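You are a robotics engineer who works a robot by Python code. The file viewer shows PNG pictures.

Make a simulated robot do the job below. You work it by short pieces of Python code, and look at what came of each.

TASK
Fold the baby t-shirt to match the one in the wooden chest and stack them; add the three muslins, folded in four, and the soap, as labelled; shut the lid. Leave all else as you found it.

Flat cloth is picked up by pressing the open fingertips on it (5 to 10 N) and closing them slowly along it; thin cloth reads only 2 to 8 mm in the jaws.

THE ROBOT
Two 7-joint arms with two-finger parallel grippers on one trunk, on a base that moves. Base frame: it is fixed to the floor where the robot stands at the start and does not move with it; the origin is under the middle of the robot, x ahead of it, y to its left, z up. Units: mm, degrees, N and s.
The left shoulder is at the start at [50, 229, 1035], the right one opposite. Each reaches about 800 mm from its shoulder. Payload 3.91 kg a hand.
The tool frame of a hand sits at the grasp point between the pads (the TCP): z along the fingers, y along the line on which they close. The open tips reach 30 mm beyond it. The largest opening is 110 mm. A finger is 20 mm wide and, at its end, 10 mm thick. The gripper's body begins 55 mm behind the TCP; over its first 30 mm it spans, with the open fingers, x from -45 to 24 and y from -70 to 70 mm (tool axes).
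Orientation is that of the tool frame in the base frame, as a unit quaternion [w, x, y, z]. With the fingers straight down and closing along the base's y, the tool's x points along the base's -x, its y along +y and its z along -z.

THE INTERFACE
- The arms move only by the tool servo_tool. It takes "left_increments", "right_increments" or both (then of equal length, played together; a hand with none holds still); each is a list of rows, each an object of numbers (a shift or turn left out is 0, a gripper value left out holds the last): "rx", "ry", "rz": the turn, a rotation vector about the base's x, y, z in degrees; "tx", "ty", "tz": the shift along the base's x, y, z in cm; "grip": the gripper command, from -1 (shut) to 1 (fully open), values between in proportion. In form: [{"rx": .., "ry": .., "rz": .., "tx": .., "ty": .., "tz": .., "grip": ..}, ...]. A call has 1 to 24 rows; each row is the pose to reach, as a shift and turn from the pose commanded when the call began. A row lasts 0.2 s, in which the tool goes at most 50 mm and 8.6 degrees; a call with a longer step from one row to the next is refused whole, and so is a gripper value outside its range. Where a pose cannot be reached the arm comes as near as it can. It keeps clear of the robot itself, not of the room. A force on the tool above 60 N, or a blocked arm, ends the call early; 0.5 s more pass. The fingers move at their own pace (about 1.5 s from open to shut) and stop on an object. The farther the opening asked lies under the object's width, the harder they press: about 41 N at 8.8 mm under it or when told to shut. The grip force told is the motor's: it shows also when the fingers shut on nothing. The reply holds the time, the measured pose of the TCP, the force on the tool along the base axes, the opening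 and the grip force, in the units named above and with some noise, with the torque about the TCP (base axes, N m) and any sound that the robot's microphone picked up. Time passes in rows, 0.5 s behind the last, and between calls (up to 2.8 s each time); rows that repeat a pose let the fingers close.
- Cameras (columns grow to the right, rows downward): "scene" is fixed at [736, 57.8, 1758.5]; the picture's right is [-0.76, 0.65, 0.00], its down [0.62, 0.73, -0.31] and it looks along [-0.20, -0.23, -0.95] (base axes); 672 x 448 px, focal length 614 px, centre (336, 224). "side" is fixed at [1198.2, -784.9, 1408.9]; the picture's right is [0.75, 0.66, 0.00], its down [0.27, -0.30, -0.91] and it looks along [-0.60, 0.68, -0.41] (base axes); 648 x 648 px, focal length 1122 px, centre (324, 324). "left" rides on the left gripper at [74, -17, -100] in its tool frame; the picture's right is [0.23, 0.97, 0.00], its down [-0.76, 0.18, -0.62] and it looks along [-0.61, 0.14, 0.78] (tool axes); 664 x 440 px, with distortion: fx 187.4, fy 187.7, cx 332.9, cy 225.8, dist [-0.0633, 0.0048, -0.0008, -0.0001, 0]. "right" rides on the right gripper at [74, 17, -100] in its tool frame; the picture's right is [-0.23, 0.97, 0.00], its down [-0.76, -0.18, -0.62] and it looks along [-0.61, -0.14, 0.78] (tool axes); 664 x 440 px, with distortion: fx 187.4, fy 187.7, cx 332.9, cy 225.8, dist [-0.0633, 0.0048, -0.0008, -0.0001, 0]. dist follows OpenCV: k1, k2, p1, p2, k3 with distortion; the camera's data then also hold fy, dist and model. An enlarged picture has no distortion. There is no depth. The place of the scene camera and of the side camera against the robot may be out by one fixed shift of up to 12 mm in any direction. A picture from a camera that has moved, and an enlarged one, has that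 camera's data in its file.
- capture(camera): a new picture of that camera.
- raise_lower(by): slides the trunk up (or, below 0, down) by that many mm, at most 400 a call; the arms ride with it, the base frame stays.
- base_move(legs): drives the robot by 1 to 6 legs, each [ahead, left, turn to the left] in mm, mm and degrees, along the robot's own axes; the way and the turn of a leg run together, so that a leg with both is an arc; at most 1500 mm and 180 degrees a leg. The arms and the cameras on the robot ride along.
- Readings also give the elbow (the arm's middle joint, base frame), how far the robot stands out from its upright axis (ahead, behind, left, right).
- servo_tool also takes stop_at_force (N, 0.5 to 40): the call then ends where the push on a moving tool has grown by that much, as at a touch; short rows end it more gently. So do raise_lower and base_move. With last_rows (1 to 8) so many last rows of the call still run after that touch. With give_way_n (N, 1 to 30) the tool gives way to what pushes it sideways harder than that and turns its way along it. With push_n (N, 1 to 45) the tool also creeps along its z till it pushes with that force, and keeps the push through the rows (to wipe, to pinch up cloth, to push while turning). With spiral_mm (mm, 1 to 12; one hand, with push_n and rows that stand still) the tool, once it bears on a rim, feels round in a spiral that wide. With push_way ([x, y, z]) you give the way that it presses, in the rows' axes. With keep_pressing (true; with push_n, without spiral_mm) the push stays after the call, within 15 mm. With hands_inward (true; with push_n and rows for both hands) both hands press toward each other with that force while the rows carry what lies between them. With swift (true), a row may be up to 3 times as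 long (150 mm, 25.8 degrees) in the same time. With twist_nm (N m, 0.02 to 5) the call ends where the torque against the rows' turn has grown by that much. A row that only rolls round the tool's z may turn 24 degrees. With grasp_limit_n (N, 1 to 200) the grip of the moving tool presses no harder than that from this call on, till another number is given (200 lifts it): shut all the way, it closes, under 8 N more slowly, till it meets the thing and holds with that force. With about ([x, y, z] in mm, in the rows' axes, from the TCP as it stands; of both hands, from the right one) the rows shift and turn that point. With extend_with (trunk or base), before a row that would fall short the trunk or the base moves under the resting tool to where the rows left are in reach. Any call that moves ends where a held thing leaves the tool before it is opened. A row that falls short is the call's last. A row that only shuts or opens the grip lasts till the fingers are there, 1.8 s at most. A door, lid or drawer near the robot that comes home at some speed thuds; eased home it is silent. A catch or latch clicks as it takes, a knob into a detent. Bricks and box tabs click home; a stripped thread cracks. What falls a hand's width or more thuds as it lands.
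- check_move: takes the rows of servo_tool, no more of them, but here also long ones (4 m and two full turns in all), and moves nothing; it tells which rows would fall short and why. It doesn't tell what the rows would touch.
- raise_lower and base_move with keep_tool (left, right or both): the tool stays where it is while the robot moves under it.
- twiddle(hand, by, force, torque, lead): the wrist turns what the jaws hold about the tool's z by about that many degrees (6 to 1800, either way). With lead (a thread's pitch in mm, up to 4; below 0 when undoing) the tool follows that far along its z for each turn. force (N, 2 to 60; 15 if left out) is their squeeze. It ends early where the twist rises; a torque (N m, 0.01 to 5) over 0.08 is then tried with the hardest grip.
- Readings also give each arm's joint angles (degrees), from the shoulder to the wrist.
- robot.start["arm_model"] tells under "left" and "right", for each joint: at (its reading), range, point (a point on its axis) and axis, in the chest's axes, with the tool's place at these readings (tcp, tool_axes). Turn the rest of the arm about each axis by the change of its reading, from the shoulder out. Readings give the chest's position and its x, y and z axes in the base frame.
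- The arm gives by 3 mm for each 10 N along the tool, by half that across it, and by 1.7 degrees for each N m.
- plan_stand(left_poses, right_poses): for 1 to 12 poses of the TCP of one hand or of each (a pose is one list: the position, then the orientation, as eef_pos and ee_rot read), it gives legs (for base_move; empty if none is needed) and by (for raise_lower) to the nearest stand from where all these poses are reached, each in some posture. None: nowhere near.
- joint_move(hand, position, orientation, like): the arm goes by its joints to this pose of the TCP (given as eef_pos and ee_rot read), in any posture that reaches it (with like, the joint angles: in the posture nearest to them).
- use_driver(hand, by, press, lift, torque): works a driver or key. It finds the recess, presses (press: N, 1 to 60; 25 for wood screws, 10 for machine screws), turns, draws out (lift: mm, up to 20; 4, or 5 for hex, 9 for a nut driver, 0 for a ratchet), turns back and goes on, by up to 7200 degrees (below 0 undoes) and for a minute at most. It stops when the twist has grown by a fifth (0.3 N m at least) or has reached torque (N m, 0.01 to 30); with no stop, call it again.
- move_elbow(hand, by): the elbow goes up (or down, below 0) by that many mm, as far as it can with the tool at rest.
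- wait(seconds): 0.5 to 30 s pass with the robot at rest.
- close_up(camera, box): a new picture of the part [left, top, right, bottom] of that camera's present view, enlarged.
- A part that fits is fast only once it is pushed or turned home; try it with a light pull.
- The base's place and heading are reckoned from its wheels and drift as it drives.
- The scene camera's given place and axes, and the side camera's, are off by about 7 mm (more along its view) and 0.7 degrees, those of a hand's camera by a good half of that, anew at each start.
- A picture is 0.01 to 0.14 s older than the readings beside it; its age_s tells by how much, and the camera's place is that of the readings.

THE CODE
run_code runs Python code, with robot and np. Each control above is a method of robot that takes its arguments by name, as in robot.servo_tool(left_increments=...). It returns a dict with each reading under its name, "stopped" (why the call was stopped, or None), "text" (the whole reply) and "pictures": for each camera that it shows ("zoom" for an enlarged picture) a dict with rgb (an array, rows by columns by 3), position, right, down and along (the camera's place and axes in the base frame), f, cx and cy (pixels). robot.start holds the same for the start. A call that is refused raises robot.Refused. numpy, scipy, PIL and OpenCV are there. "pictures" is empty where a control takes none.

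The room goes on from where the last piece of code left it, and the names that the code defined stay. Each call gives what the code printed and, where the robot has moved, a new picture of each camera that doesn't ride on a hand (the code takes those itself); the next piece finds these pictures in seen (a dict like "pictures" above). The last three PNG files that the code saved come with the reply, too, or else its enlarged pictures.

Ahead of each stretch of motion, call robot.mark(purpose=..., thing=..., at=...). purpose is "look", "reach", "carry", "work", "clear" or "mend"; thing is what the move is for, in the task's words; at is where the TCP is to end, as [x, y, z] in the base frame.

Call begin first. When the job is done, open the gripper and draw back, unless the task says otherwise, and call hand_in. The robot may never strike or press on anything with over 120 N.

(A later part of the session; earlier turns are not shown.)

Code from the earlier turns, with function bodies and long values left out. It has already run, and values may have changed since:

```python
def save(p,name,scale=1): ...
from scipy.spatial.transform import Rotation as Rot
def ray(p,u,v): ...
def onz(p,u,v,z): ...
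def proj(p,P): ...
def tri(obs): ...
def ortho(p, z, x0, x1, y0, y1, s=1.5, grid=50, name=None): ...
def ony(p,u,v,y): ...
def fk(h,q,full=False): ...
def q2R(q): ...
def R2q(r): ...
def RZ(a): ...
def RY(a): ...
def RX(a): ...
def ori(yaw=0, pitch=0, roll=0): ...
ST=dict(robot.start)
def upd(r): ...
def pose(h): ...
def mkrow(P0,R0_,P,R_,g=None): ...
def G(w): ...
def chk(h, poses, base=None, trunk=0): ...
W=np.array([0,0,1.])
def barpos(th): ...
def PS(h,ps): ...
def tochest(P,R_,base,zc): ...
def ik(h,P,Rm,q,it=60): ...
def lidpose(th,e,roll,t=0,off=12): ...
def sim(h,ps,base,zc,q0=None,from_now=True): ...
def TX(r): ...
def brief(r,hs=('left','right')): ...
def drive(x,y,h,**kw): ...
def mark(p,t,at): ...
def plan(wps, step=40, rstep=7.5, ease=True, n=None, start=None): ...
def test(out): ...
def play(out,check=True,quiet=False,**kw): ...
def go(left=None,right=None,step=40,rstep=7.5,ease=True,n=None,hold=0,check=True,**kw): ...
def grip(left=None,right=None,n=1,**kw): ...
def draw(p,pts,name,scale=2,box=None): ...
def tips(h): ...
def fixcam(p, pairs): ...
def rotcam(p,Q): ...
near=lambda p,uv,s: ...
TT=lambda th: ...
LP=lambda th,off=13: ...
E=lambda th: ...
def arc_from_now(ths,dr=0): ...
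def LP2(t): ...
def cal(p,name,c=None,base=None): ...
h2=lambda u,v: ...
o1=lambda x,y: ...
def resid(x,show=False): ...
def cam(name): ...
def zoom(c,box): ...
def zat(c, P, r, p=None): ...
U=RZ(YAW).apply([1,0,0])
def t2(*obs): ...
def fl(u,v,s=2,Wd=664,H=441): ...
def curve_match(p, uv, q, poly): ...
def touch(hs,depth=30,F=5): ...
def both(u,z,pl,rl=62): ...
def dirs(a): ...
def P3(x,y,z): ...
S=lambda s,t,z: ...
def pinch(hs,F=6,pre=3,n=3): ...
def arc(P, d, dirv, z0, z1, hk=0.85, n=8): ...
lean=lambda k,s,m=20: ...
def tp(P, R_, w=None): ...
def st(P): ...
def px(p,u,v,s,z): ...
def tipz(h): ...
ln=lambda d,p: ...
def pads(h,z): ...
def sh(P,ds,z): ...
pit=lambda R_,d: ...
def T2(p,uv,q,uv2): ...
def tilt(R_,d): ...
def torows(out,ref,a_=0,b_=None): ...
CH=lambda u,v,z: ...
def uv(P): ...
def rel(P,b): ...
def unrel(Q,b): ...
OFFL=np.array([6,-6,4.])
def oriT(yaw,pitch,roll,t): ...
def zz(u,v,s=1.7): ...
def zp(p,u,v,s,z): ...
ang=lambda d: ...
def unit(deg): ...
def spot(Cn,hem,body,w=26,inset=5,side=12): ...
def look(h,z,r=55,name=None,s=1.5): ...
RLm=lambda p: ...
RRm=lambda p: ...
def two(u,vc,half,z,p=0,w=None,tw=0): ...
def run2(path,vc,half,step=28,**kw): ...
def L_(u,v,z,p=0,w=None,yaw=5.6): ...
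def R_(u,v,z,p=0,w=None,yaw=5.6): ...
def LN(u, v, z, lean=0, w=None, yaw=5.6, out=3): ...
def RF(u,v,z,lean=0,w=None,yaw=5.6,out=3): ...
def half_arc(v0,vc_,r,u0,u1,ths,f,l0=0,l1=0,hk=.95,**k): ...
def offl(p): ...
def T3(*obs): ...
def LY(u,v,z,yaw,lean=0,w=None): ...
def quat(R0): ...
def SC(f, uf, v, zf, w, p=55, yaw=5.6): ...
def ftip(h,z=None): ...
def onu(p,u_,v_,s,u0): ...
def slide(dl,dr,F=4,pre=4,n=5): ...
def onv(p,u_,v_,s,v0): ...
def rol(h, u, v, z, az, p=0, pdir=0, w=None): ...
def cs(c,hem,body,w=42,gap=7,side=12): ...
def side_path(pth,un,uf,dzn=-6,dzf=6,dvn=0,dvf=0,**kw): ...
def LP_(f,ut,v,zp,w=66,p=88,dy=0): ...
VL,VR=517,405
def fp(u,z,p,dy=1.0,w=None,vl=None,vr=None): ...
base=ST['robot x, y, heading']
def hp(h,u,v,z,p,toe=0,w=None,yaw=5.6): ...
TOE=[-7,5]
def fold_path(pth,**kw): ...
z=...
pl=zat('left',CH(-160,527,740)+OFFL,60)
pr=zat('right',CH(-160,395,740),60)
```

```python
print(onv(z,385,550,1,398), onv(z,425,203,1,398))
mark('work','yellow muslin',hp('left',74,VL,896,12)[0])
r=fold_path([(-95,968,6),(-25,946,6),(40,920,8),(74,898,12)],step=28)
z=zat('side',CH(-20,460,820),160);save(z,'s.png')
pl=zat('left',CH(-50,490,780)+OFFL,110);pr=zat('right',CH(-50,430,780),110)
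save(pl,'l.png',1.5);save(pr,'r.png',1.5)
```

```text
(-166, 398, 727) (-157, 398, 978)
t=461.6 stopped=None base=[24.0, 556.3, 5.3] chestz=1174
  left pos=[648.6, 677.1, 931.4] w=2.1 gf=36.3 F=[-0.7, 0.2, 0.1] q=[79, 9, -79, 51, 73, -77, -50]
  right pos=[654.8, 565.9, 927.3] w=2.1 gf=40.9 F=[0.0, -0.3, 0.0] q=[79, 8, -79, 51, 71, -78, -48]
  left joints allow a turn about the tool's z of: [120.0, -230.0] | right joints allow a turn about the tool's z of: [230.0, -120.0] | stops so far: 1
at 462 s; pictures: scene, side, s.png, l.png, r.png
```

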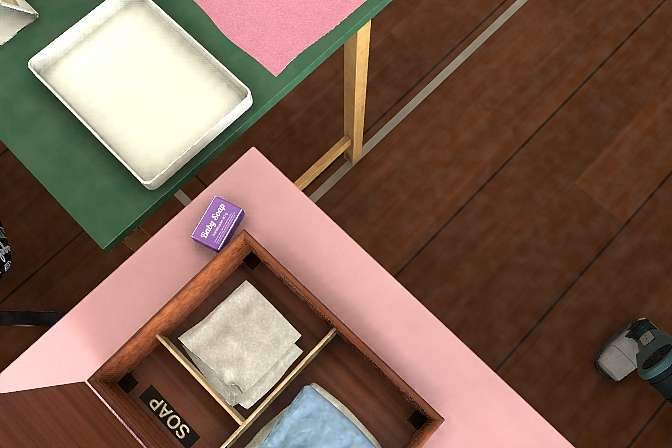

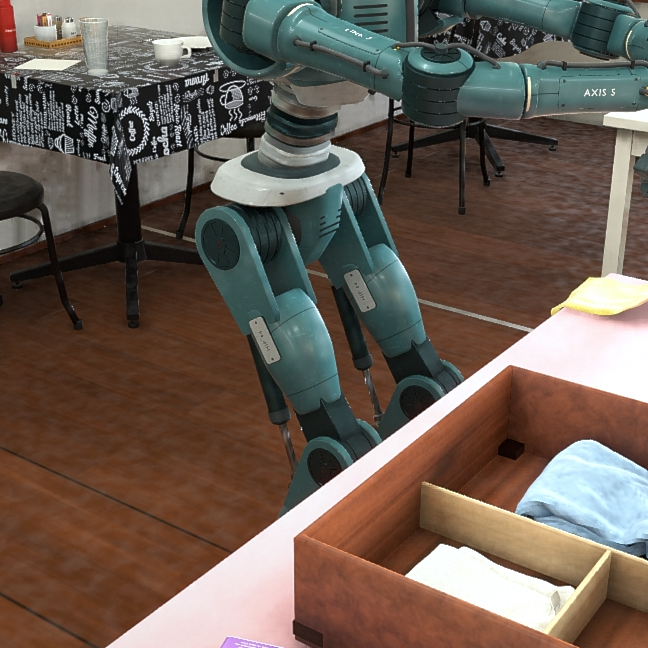

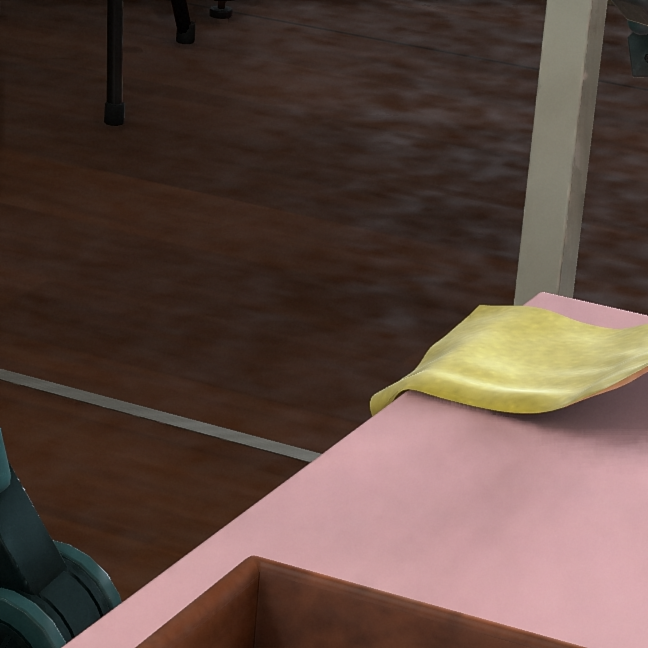

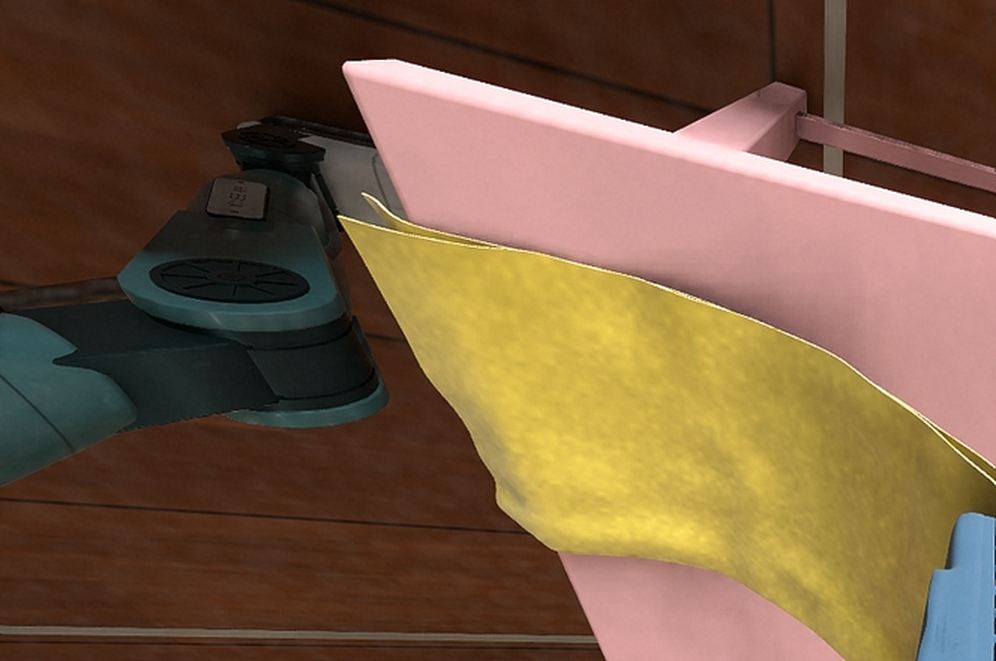

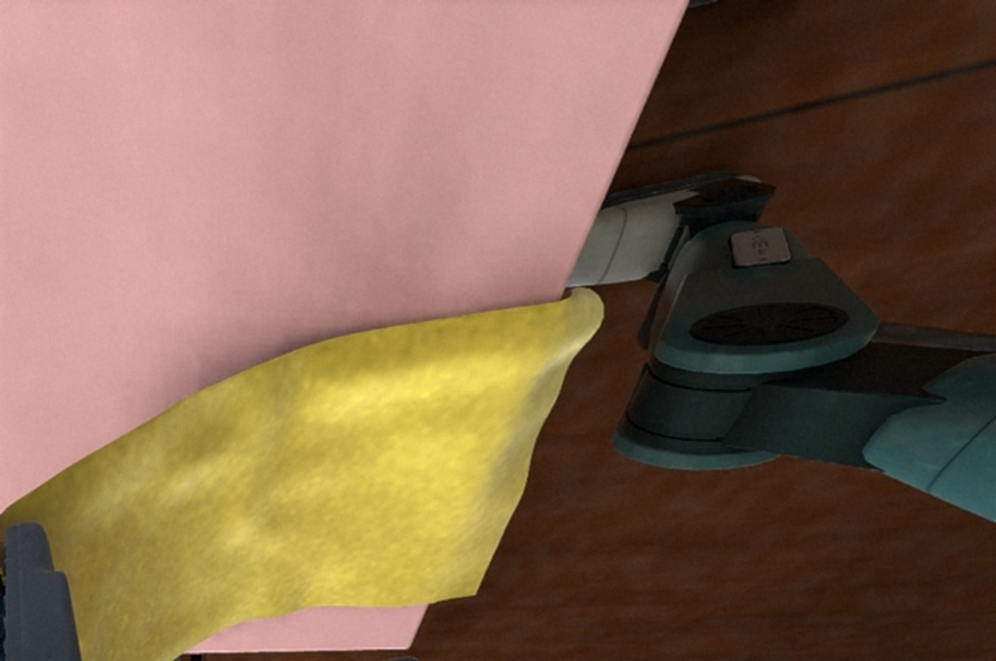

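```python
PL=offl(pl)
for q in [(340,217),(364,194),(410,222),(558,551),(497,500),(345,68)]: print('L',uv(px(PL,*q,1.5,780)))
for q in [(603,305),(565,292),(476,595),(428,604)]: print('R',uv(px(pr,*q,1.5,780)))
r=fold_path([(108,890,24)],step=16)
z=zat('side',CH(-20,460,820),160);save(z,'s.png')
pl=zat('left',CH(-30,490,780)+OFFL,110);pr=zat('right',CH(-30,430,780),110)
save(pl,'l.png',1.5);save(pr,'r.png',1.5)
```

```text
L (-115, 537, 780)
L (-106, 544, 780)
L (-97, 539, 780)
L (-99, 406, 780)
L (-112, 434, 780)
L (-96, 573, 780)
R (-113, 407, 780)
R (-101, 400, 780)
R (-118, 534, 780)
R (-99, 539, 780)
t=462.8 stopped=None base=[24.0, 556.3, 5.3] chestz=1172
  left pos=[677.2, 680.3, 921.6] w=2.1 gf=36.3 F=[-0.7, 0.5, 0.3] q=[78, 12, -83, 54, 66, -64, -46]
  right pos=[681.7, 569.4, 917.2] w=2.1 gf=40.3 F=[0.4, -0.1, 0.4] q=[77, 10, -81, 54, 62, -67, -45]
  left joints allow a turn about the tool's z of: [130.0, -250.0] | right joints allow a turn about the tool's z of: [250.0, -130.0] | stops so far: 1
at 463 s; pictures: scene, side, s.png, l.png, r.png
```

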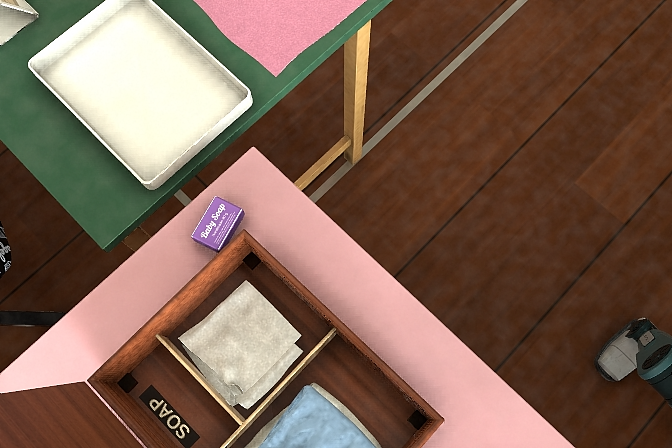

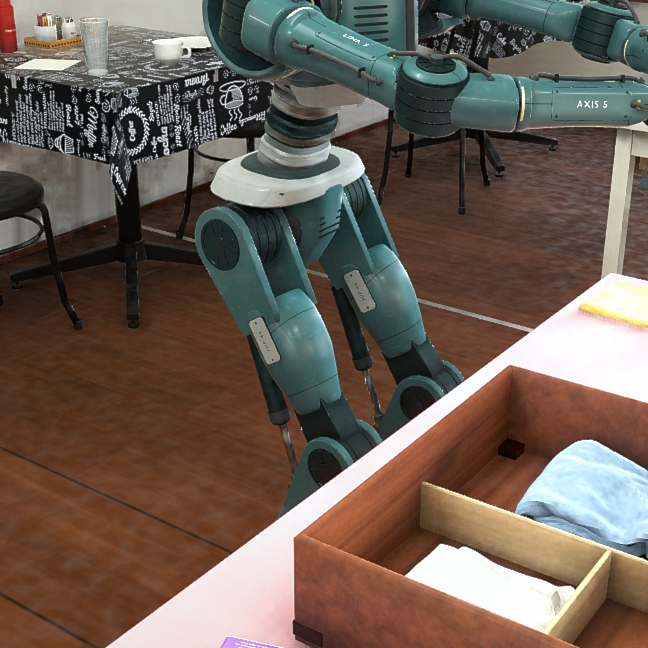

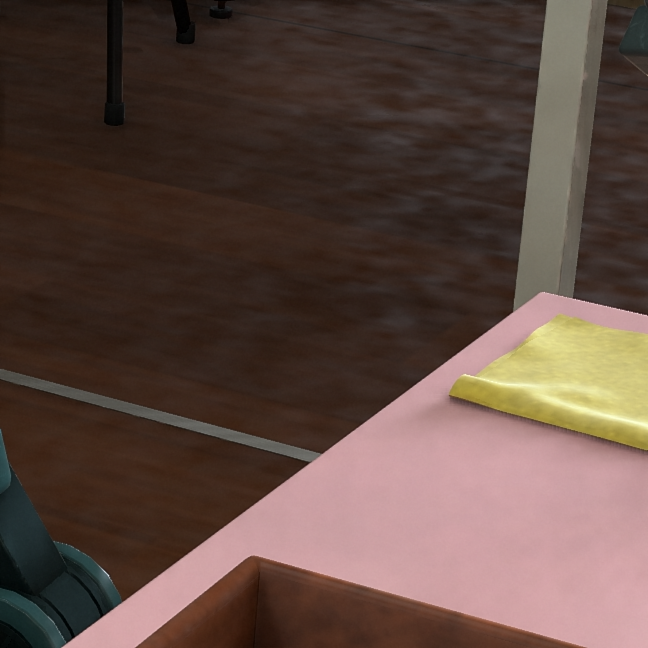

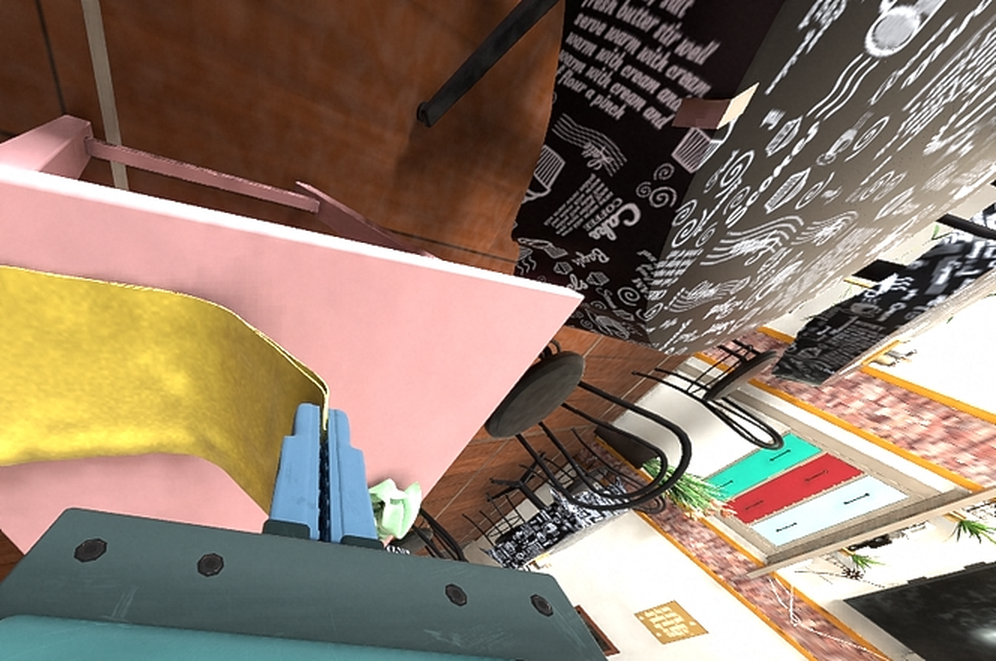

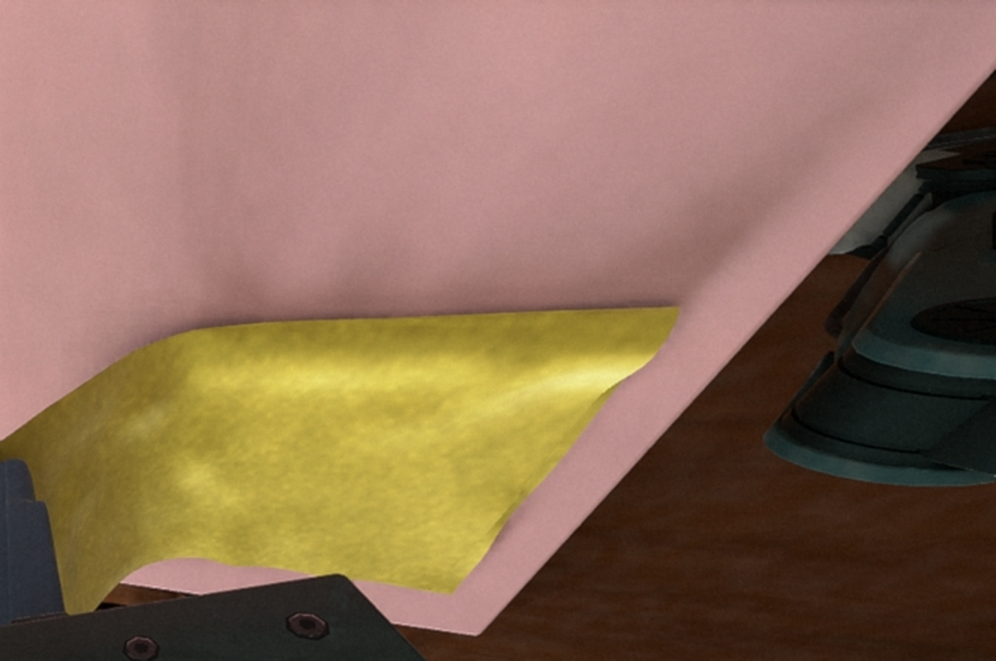

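```python
for q,zz_ in [((679,307),783),((655,358),790),((600,410),782),((505,525),782),((452,592),781),((480,634),780),((860,215),780),((200,330),783),((190,558),781)]: print('R',uv(px(pr,*q,1.5,zz_)))
pl=cam('left');draw(pl,[CH(u,v,780)+OFFL for u in (-70,0,60) for v in (400,535)],'l.png',1.5)
for q in [(450,397),(555,316),(543,293)]: print('S',uv(px(z,*q,1,780)))
```

```text
R (-78, 406, 783)
R (-78, 418, 790)
R (-79, 440, 782)
R (-77, 494, 782)
R (-77, 541, 781)
R (-99, 571, 780)
R (-100, 387, 780)
R (55, 400, 783)
R (49, 537, 781)
S (-91, 413, 780)
S (-91, 547, 780)
S (-109, 575, 780)
at 463 s; pictures: l.png
```

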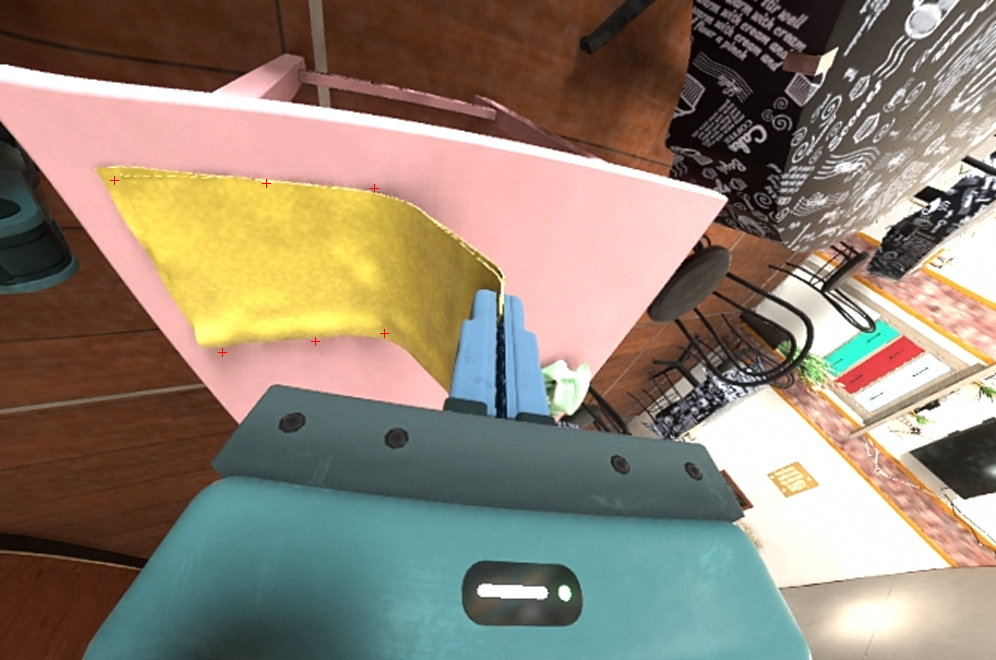

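```python
def fold_path(pth,**kw):
    f=lambda q,i:(q[3] if len(q)>3 else 0)
    return go(left=[hp('left',q[0],VL+f(q,0),q[1],q[2],TOE[0]) for q in pth],right=[hp('right',q[0],VR+f(q,1),q[1],q[2],TOE[1]) for q in pth],**kw)
mark('work','yellow muslin',hp('left',-56,VL+8,800,55)[0])
r=fold_path([(70,897,24,0),(26,892,28,2),(-13,871,35,5),(-41,838,45,7),(-52,810,54,8)],step=24)
z=zat('side',CH(-30,460,800),110);save(z,'s.png')
pl=zat('left',CH(-30,520,785)+OFFL,90);pr=zat('right',CH(-30,420,785),90)
save(pl,'l.png',1.5);save(pr,'r.png',1.5)
```

```text
t=465.8 stopped=None base=[24.0, 556.3, 5.3] chestz=1174
  left pos=[504.3, 672.0, 830.9] w=2.1 gf=35.9 F=[-0.8, 0.5, 0.2] q=[58, 31, -98, 107, -1, -69, 8]
  right pos=[510.5, 560.6, 828.3] w=2.1 gf=41.0 F=[0.4, 0.3, 1.8] q=[58, 26, -99, 105, 0, -73, 8]
  left joints allow a turn about the tool's z of: [220.0, -220.0] | right joints allow a turn about the tool's z of: [210.0, -230.0] | stops so far: 1
at 466 s; pictures: scene, side, s.png, l.png, r.png
```

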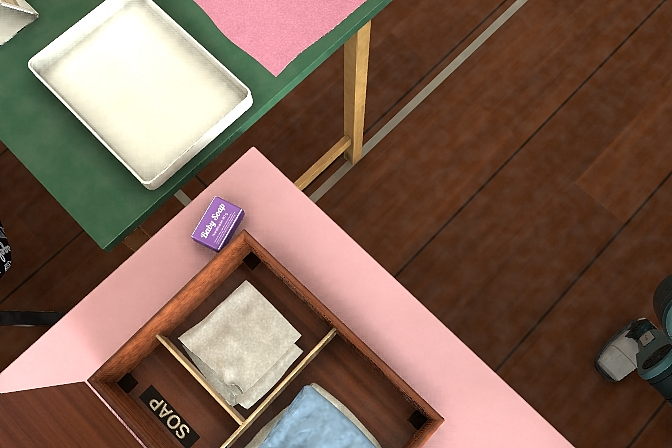

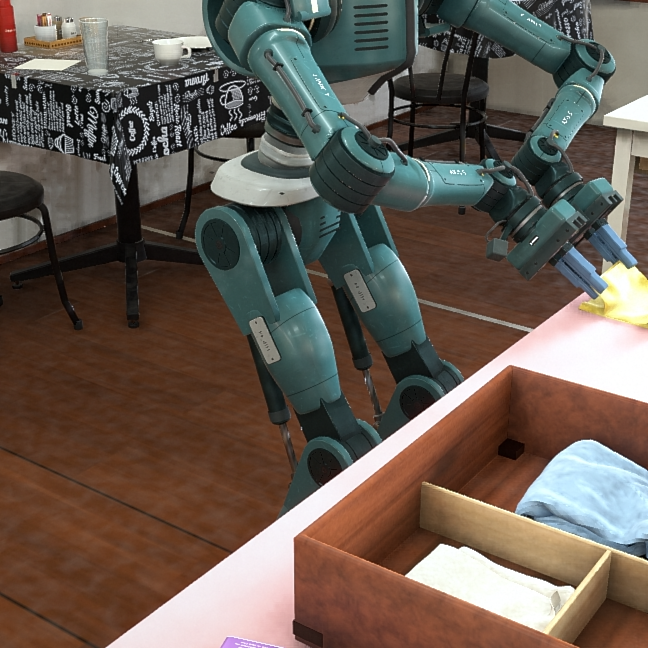

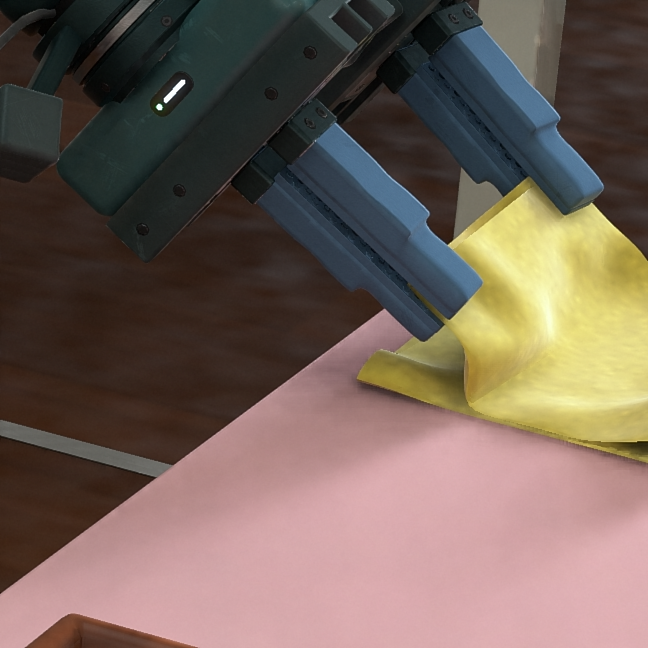

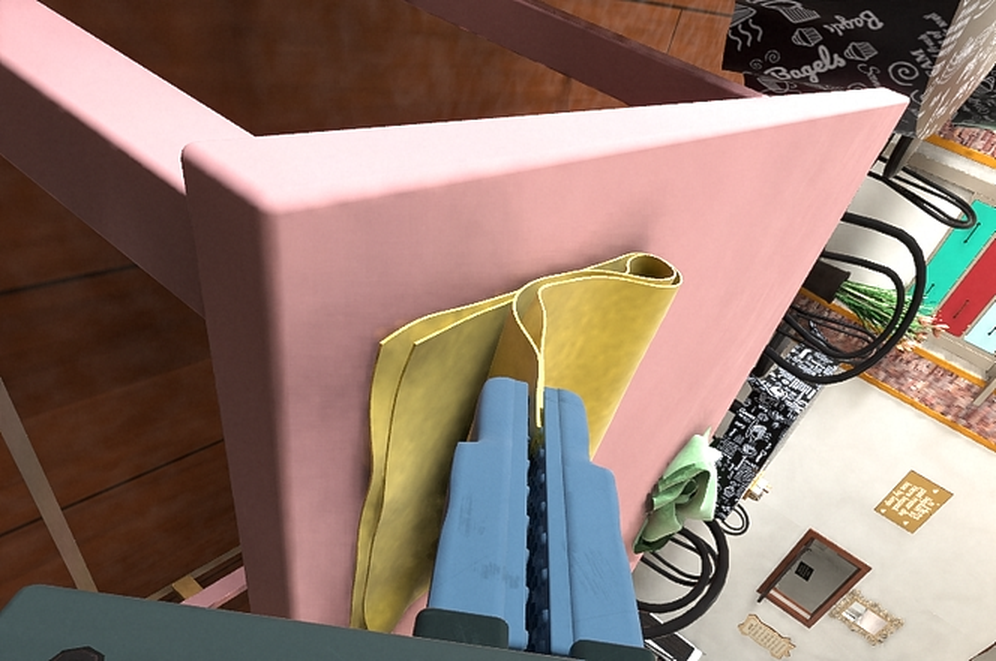

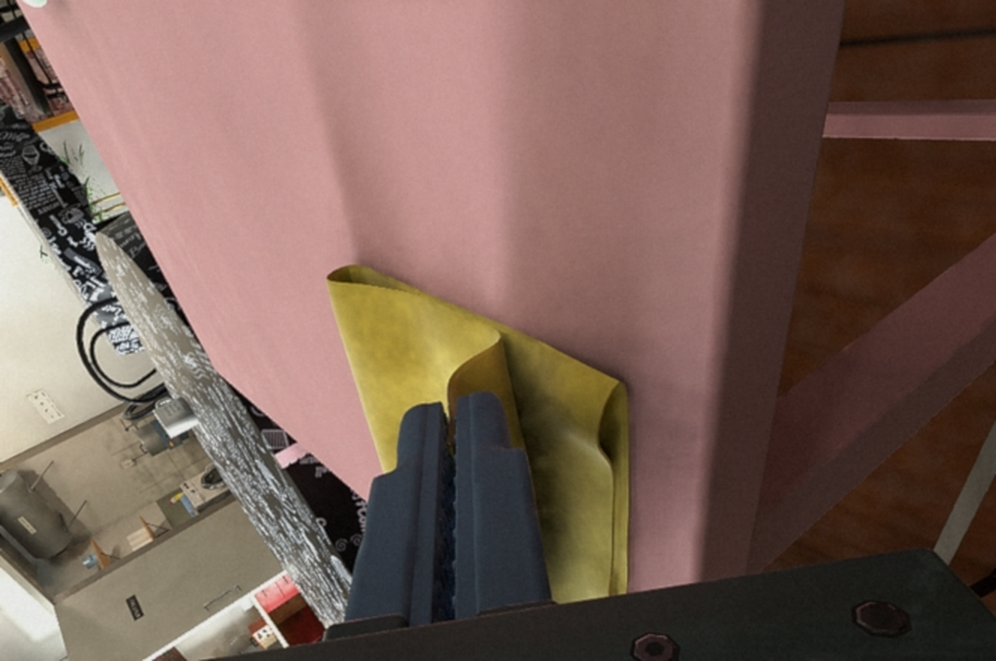

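```python
PL=offl(pl)
print('hem',uv(px(PL,381,343,1.5,781)),uv(px(PL,415,342,1.5,783)),'crease',uv(px(PL,645,254,1.5,781)),'edge',uv(px(PL,272,212,1.5,780)))
for v0 in (533,537):
    print(v0,[onv(PL,a,b,1.5,v0) for a,b in [(381,343),(415,342),(540,425),(541,385),(535,350),(518,315),(528,290),(560,278),(620,272),(660,285),(680,275),(665,260),(640,254)]])
print('R hem',uv(px(pr,625,383,1.5,781)),'crease',uv(px(pr,355,266,1.5,781)),'edge',uv(px(pr,735,200,1.5,780)))
for v0 in (400,404):
    print(v0,[onv(pr,a,b,1.5,v0) for a,b in [(625,383),(449,440),(448,385),(470,360),(500,338),(470,318),(400,290),(328,276),(355,266)]])
print(uv(tipz('left')-OFFL-30*W),uv(tipz('right')-30*W))
```

```text
hem (-75, 542, 781) (-67, 540, 783) crease (52, 533, 781) edge (-98, 573, 780)
533 [(-66, 533, 772), (-59, 533, 776), (-59, 533, 815), (-46, 533, 806), (-35, 533, 796), (-25, 533, 782), (-11, 533, 774), (6, 533, 775), (30, 533, 783), (36, 533, 796), (51, 533, 797), (57, 533, 787), (51, 533, 780)]
537 [(-70, 537, 776), (-63, 537, 780), (-63, 537, 817), (-51, 537, 809), (-41, 537, 799), (-31, 537, 786), (-18, 537, 779), (-2, 537, 779), (21, 537, 787), (27, 537, 800), (41, 537, 800), (47, 537, 791), (41, 537, 784)]
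R hem (-79, 408, 781) crease (46, 401, 781) edge (-102, 368, 780)
400 [(-88, 400, 791), (-72, 400, 825), (-54, 400, 812), (-50, 400, 802), (-48, 400, 791), (-32, 400, 788), (6, 400, 786), (46, 400, 792), (43, 400, 782)]
404 [(-83, 404, 786), (-67, 404, 822), (-48, 404, 809), (-43, 404, 798), (-41, 404, 786), (-24, 404, 783), (16, 404, 782), (58, 404, 787), (55, 404, 777)]
(-52, 525, 809) (-52, 414, 811)
at 466 s; pictures: none, as the robot has not moved
```

```python
VL,VR=527,417
def lt(h,u,z,w,p,v=None,toe=None):
    # pose by the lower pad's tip edge
    n=np.array([np.cos(np.radians(p)),np.sin(np.radians(p))])
    i=0 if h=='left' else 1
    return hp(h,u+w/2*n[0],(VL,VR)[i] if v is None else v,z+w/2*n[1],p,TOE[i] if toe is None else toe,w)
r=go(left=[hp('left',-59,VL,798,60,TOE[0])],right=[hp('right',-62,VR,799,60,TOE[1])],step=10)
mark('clear','yellow muslin',lt('left',-112,792,56,50)[0])
r=go(left=[lt('left',-60,798,12,60)],right=[lt('right',-63,799,12,60)],n=2,ease=False)
pp=[(-76,802,14,58),(-95,806,24,54),(-112,792,56,50)]
r=go(left=[lt('left',*q) for q in pp],right=[lt('right',*q) for q in pp],step=14)
z=zat('side',CH(-30,460,800),110);save(z,'s.png')
pl=zat('left',CH(-30,520,785)+OFFL,90);pr=zat('right',CH(-30,420,785),90)
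save(pl,'l.png',1.5);save(pr,'r.png',1.5)
```

```text
t=466.8 stopped=None base=[24.0, 556.3, 5.3] chestz=1174
  left pos=[496.0, 673.1, 817.1] w=2.1 gf=36.5 F=[-1.1, 0.2, 0.1] q=[54, 31, -100, 106, -13, -70, 12]
  right pos=[497.3, 562.8, 813.4] w=2.1 gf=41.4 F=[0.9, 0.5, 2.1] q=[54, 25, -102, 104, -12, -75, 13]
  left joints allow a turn about the tool's z of: [220.0, -220.0] | right joints allow a turn about the tool's z of: [210.0, -230.0] | stops so far: 1
t=467.4 stopped=None base=[24.0, 556.3, 5.3] chestz=1174
  left pos=[497.2, 673.2, 821.8] w=12.2 gf=0.1 F=[-0.9, 0.9, -0.1] q=[55, 31, -100, 106, -12, -70, 12]
  right pos=[500.0, 562.6, 819.5] w=12.2 gf=0.0 F=[0.6, 0.5, 2.0] q=[55, 25, -101, 104, -11, -75, 12]
  left joints allow a turn about the tool's z of: [220.0, -220.0] | right joints allow a turn about the tool's z of: [210.0, -230.0] | stops so far: 1
t=468.6 stopped=None base=[24.0, 556.3, 5.3] chestz=1173
  left pos=[464.8, 669.3, 836.8] w=55.9 gf=0.1 F=[-0.4, 0.7, -0.3] q=[58, 33, -99, 115, 2, -74, 7]
  right pos=[469.6, 560.0, 832.5] w=55.6 gf=0.1 F=[0.5, 0.2, 1.6] q=[57, 27, -99, 112, 2, -79, 8]
  left joints allow a turn about the tool's z of: [230.0, -220.0] | right joints allow a turn about the tool's z of: [200.0, -230.0] | stops so far: 1
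at 469 s; pictures: scene, side, s.png, l.png, r.png
```

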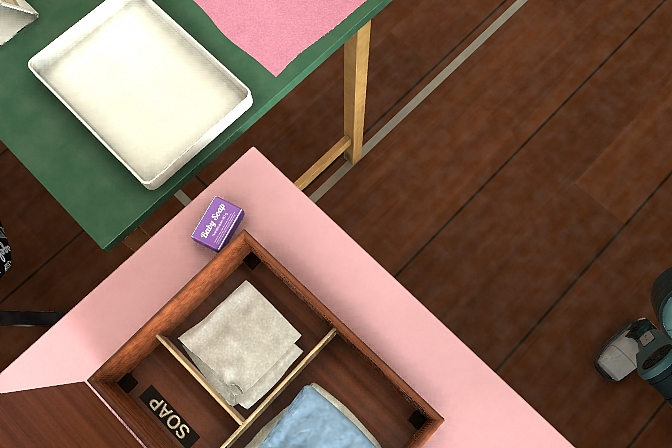

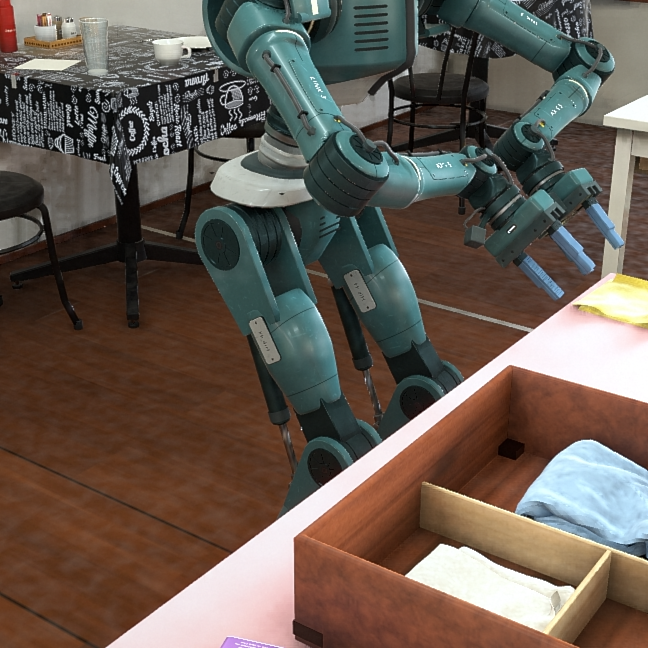

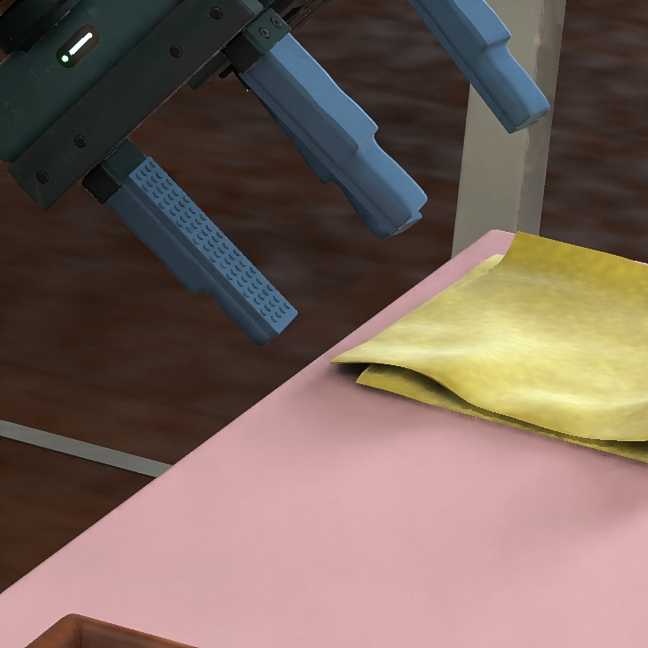

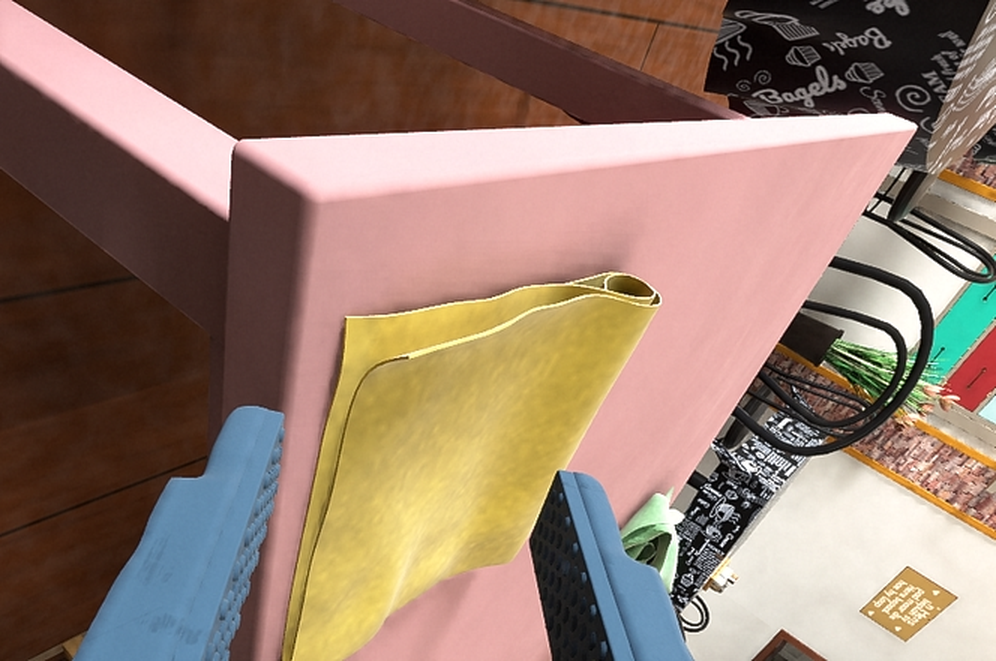

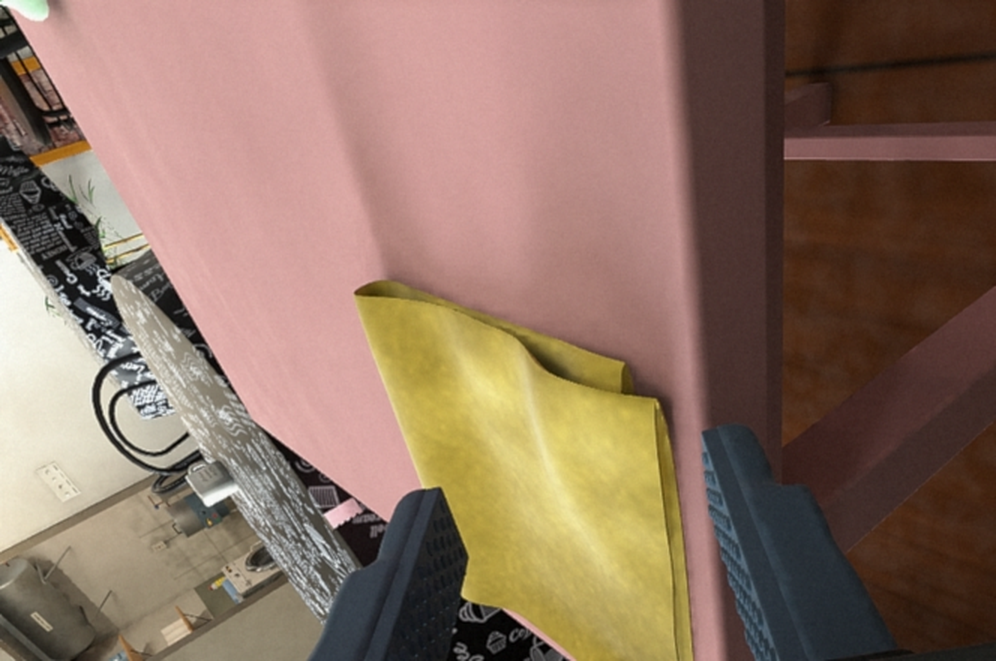

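```python
PL=offl(pl)
print('L top',uv(px(PL,345,318,1.5,785)),'curl',uv(px(PL,408,358,1.5,797)),'crease',uv(px(PL,622,272,1.5,781)),'edge',uv(px(PL,316,200,1.5,780)),uv(px(PL,285,500,1.5,780)))
print('R top',uv(px(pr,660,400,1.5,786)),'bot',uv(px(pr,624,362,1.5,781)),'crease',uv(px(pr,385,281,1.5,781)),'edge',uv(px(pr,690,200,1.5,780)),uv(px(pr,722,600,1.5,780)))
```

```text
L top (-93, 551, 785) curl (-85, 547, 797) crease (50, 535, 781) edge (-99, 573, 780) (-99, 501, 780)
R top (-94, 409, 786) bot (-78, 406, 781) crease (44, 400, 781) edge (-103, 370, 780) (-101, 474, 780)
at 469 s; pictures: none, as the robot has not moved
```

```python
VL,VR=531,420
def ut(h,u,z,w,p,v=None,toe=0):
    n=np.array([np.cos(np.radians(p)),np.sin(np.radians(p))])
    i=0 if h=='left' else 1
    return hp(h,u-w/2*n[0],(VL,VR)[i] if v is None else v,z-w/2*n[1],p,toe,w)
mark('reach','yellow muslin',ut('left',-43,790,90,48)[0])
pp=[(-58,822,90,48),(-47,803,90,48),(-43,791,90,48)]
r=go(left=[ut('left',*q) for q in pp],right=[ut('right',*q) for q in pp],step=12)
z=zat('side',CH(-50,460,790),110);save(z,'s.png')
pl=zat('left',CH(-60,520,785)+OFFL,90);pr=zat('right',CH(-60,420,785),90)
save(pl,'l.png',1.5);save(pr,'r.png',1.5)
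```

```text
t=470.3 stopped=None base=[24.0, 556.3, 5.3] chestz=1173
  left pos=[484.4, 672.1, 781.9] w=89.9 gf=0.1 F=[-0.6, 0.7, 0.0] q=[54, 27, -99, 102, 2, -75, 8]
  right pos=[490.4, 566.9, 776.8] w=89.7 gf=0.0 F=[0.3, -0.1, 1.6] q=[54, 21, -99, 98, 2, -76, 8]
  left joints allow a turn about the tool's z of: [220.0, -150.0] | right joints allow a turn about the tool's z of: [200.0, -220.0] | stops so far: 1
at 470 s; pictures: scene, side, s.png, l.png, r.png
```

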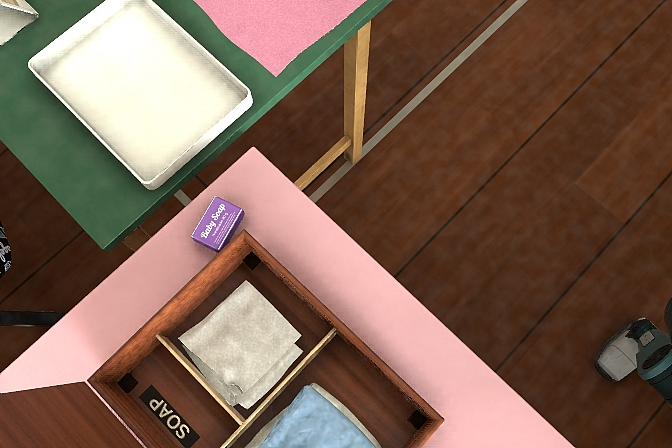

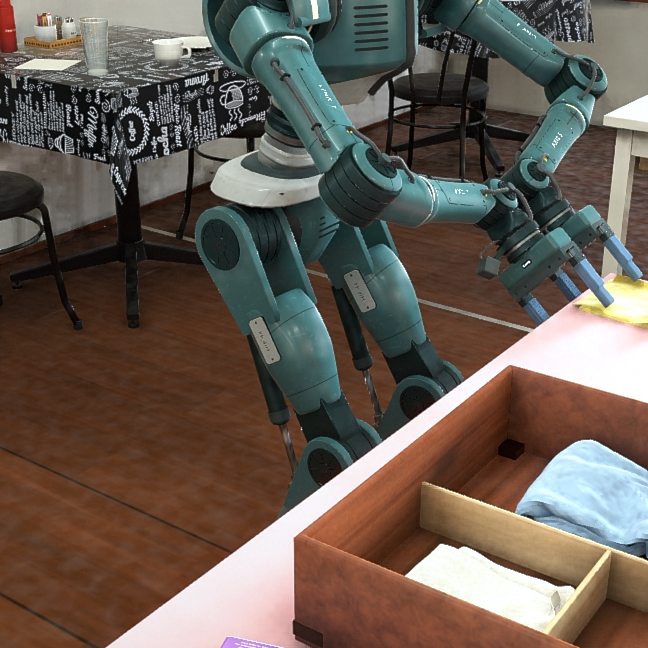

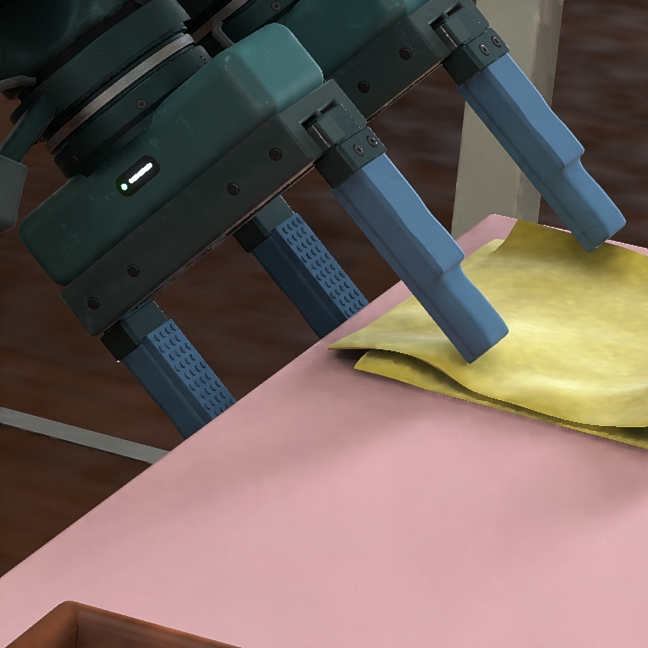

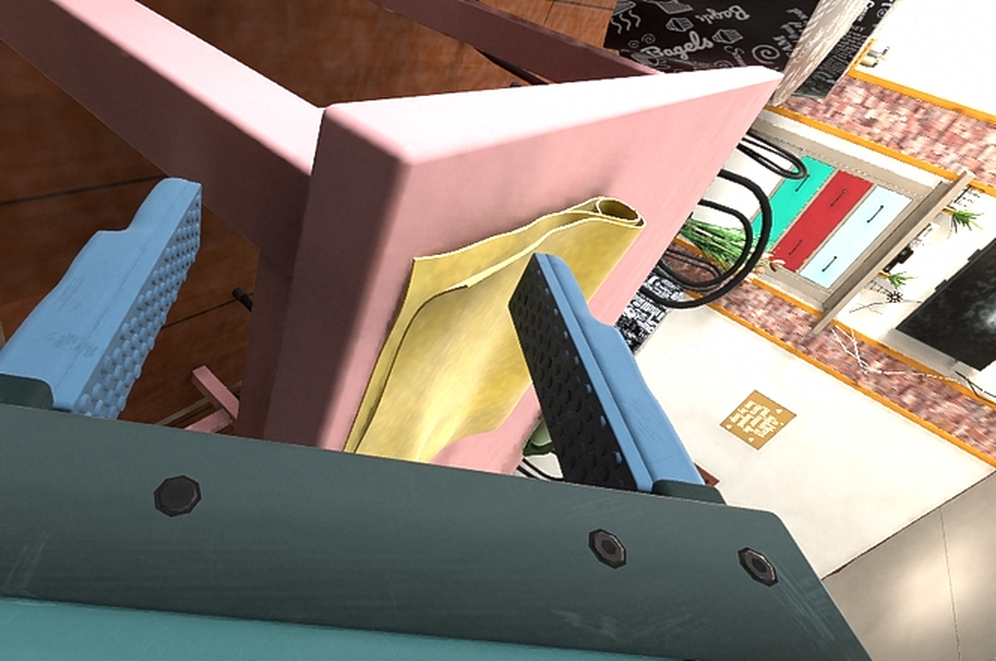

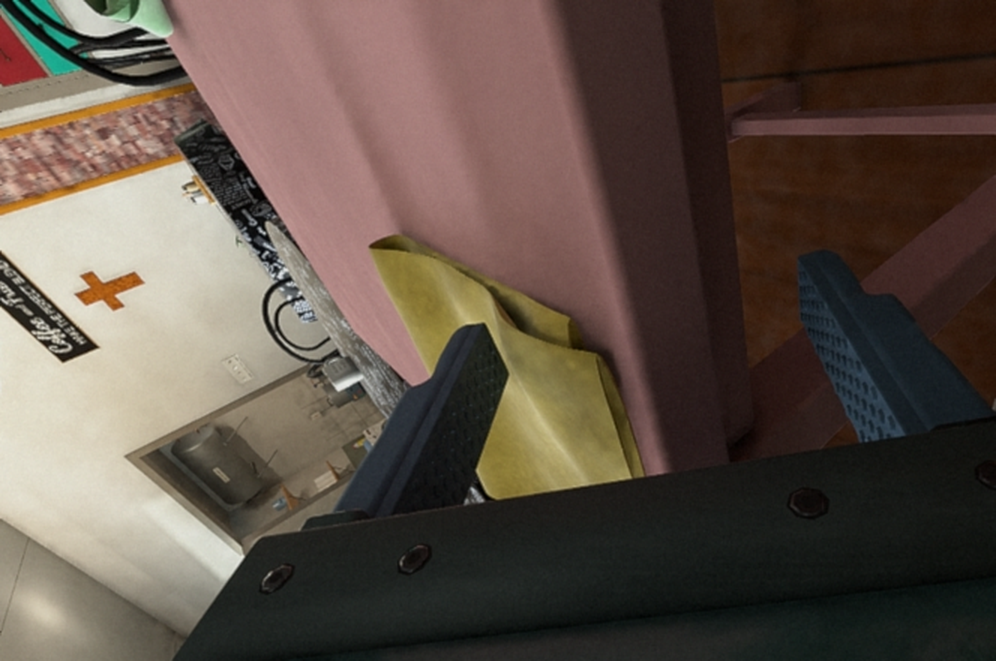

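```python
mark('work','yellow muslin',ut('left',-95,783,90,48)[0])
r=slide(-52*U,-50*U,F=4,pre=4,n=6)
z=zat('side',CH(-80,460,790),110);save(z,'s.png')
pl=zat('left',CH(-90,520,785)+OFFL,80);pr=zat('right',CH(-90,420,785),80)
save(pl,'l.png',1.5);save(pr,'r.png',1.5)
print([uv(q-OFFL) for q in ftip('left')],[uv(q) for q in ftip('right')])
```

```text
t=472.8 stopped=None base=[24.0, 556.3, 5.3] chestz=1173
  left pos=[433.8, 666.5, 772.2] w=90.3 gf=1.1 F=[0.5, 0.6, 3.6] q=[49, 28, -101, 108, -4, -81, 11]
  right pos=[439.8, 562.3, 772.0] w=89.7 gf=0.0 F=[0.6, -0.2, 1.4] q=[50, 22, -101, 105, -3, -83, 11]
  left joints allow a turn about the tool's z of: [220.0, -150.0] | right joints allow a turn about the tool's z of: [190.0, -230.0] | stops so far: 1
[(-95, 541, 782), (-95, 521, 782)] [(-94, 409, 785), (-94, 429, 785)]
at 473 s; pictures: scene, side, s.png, l.png, r.png
```

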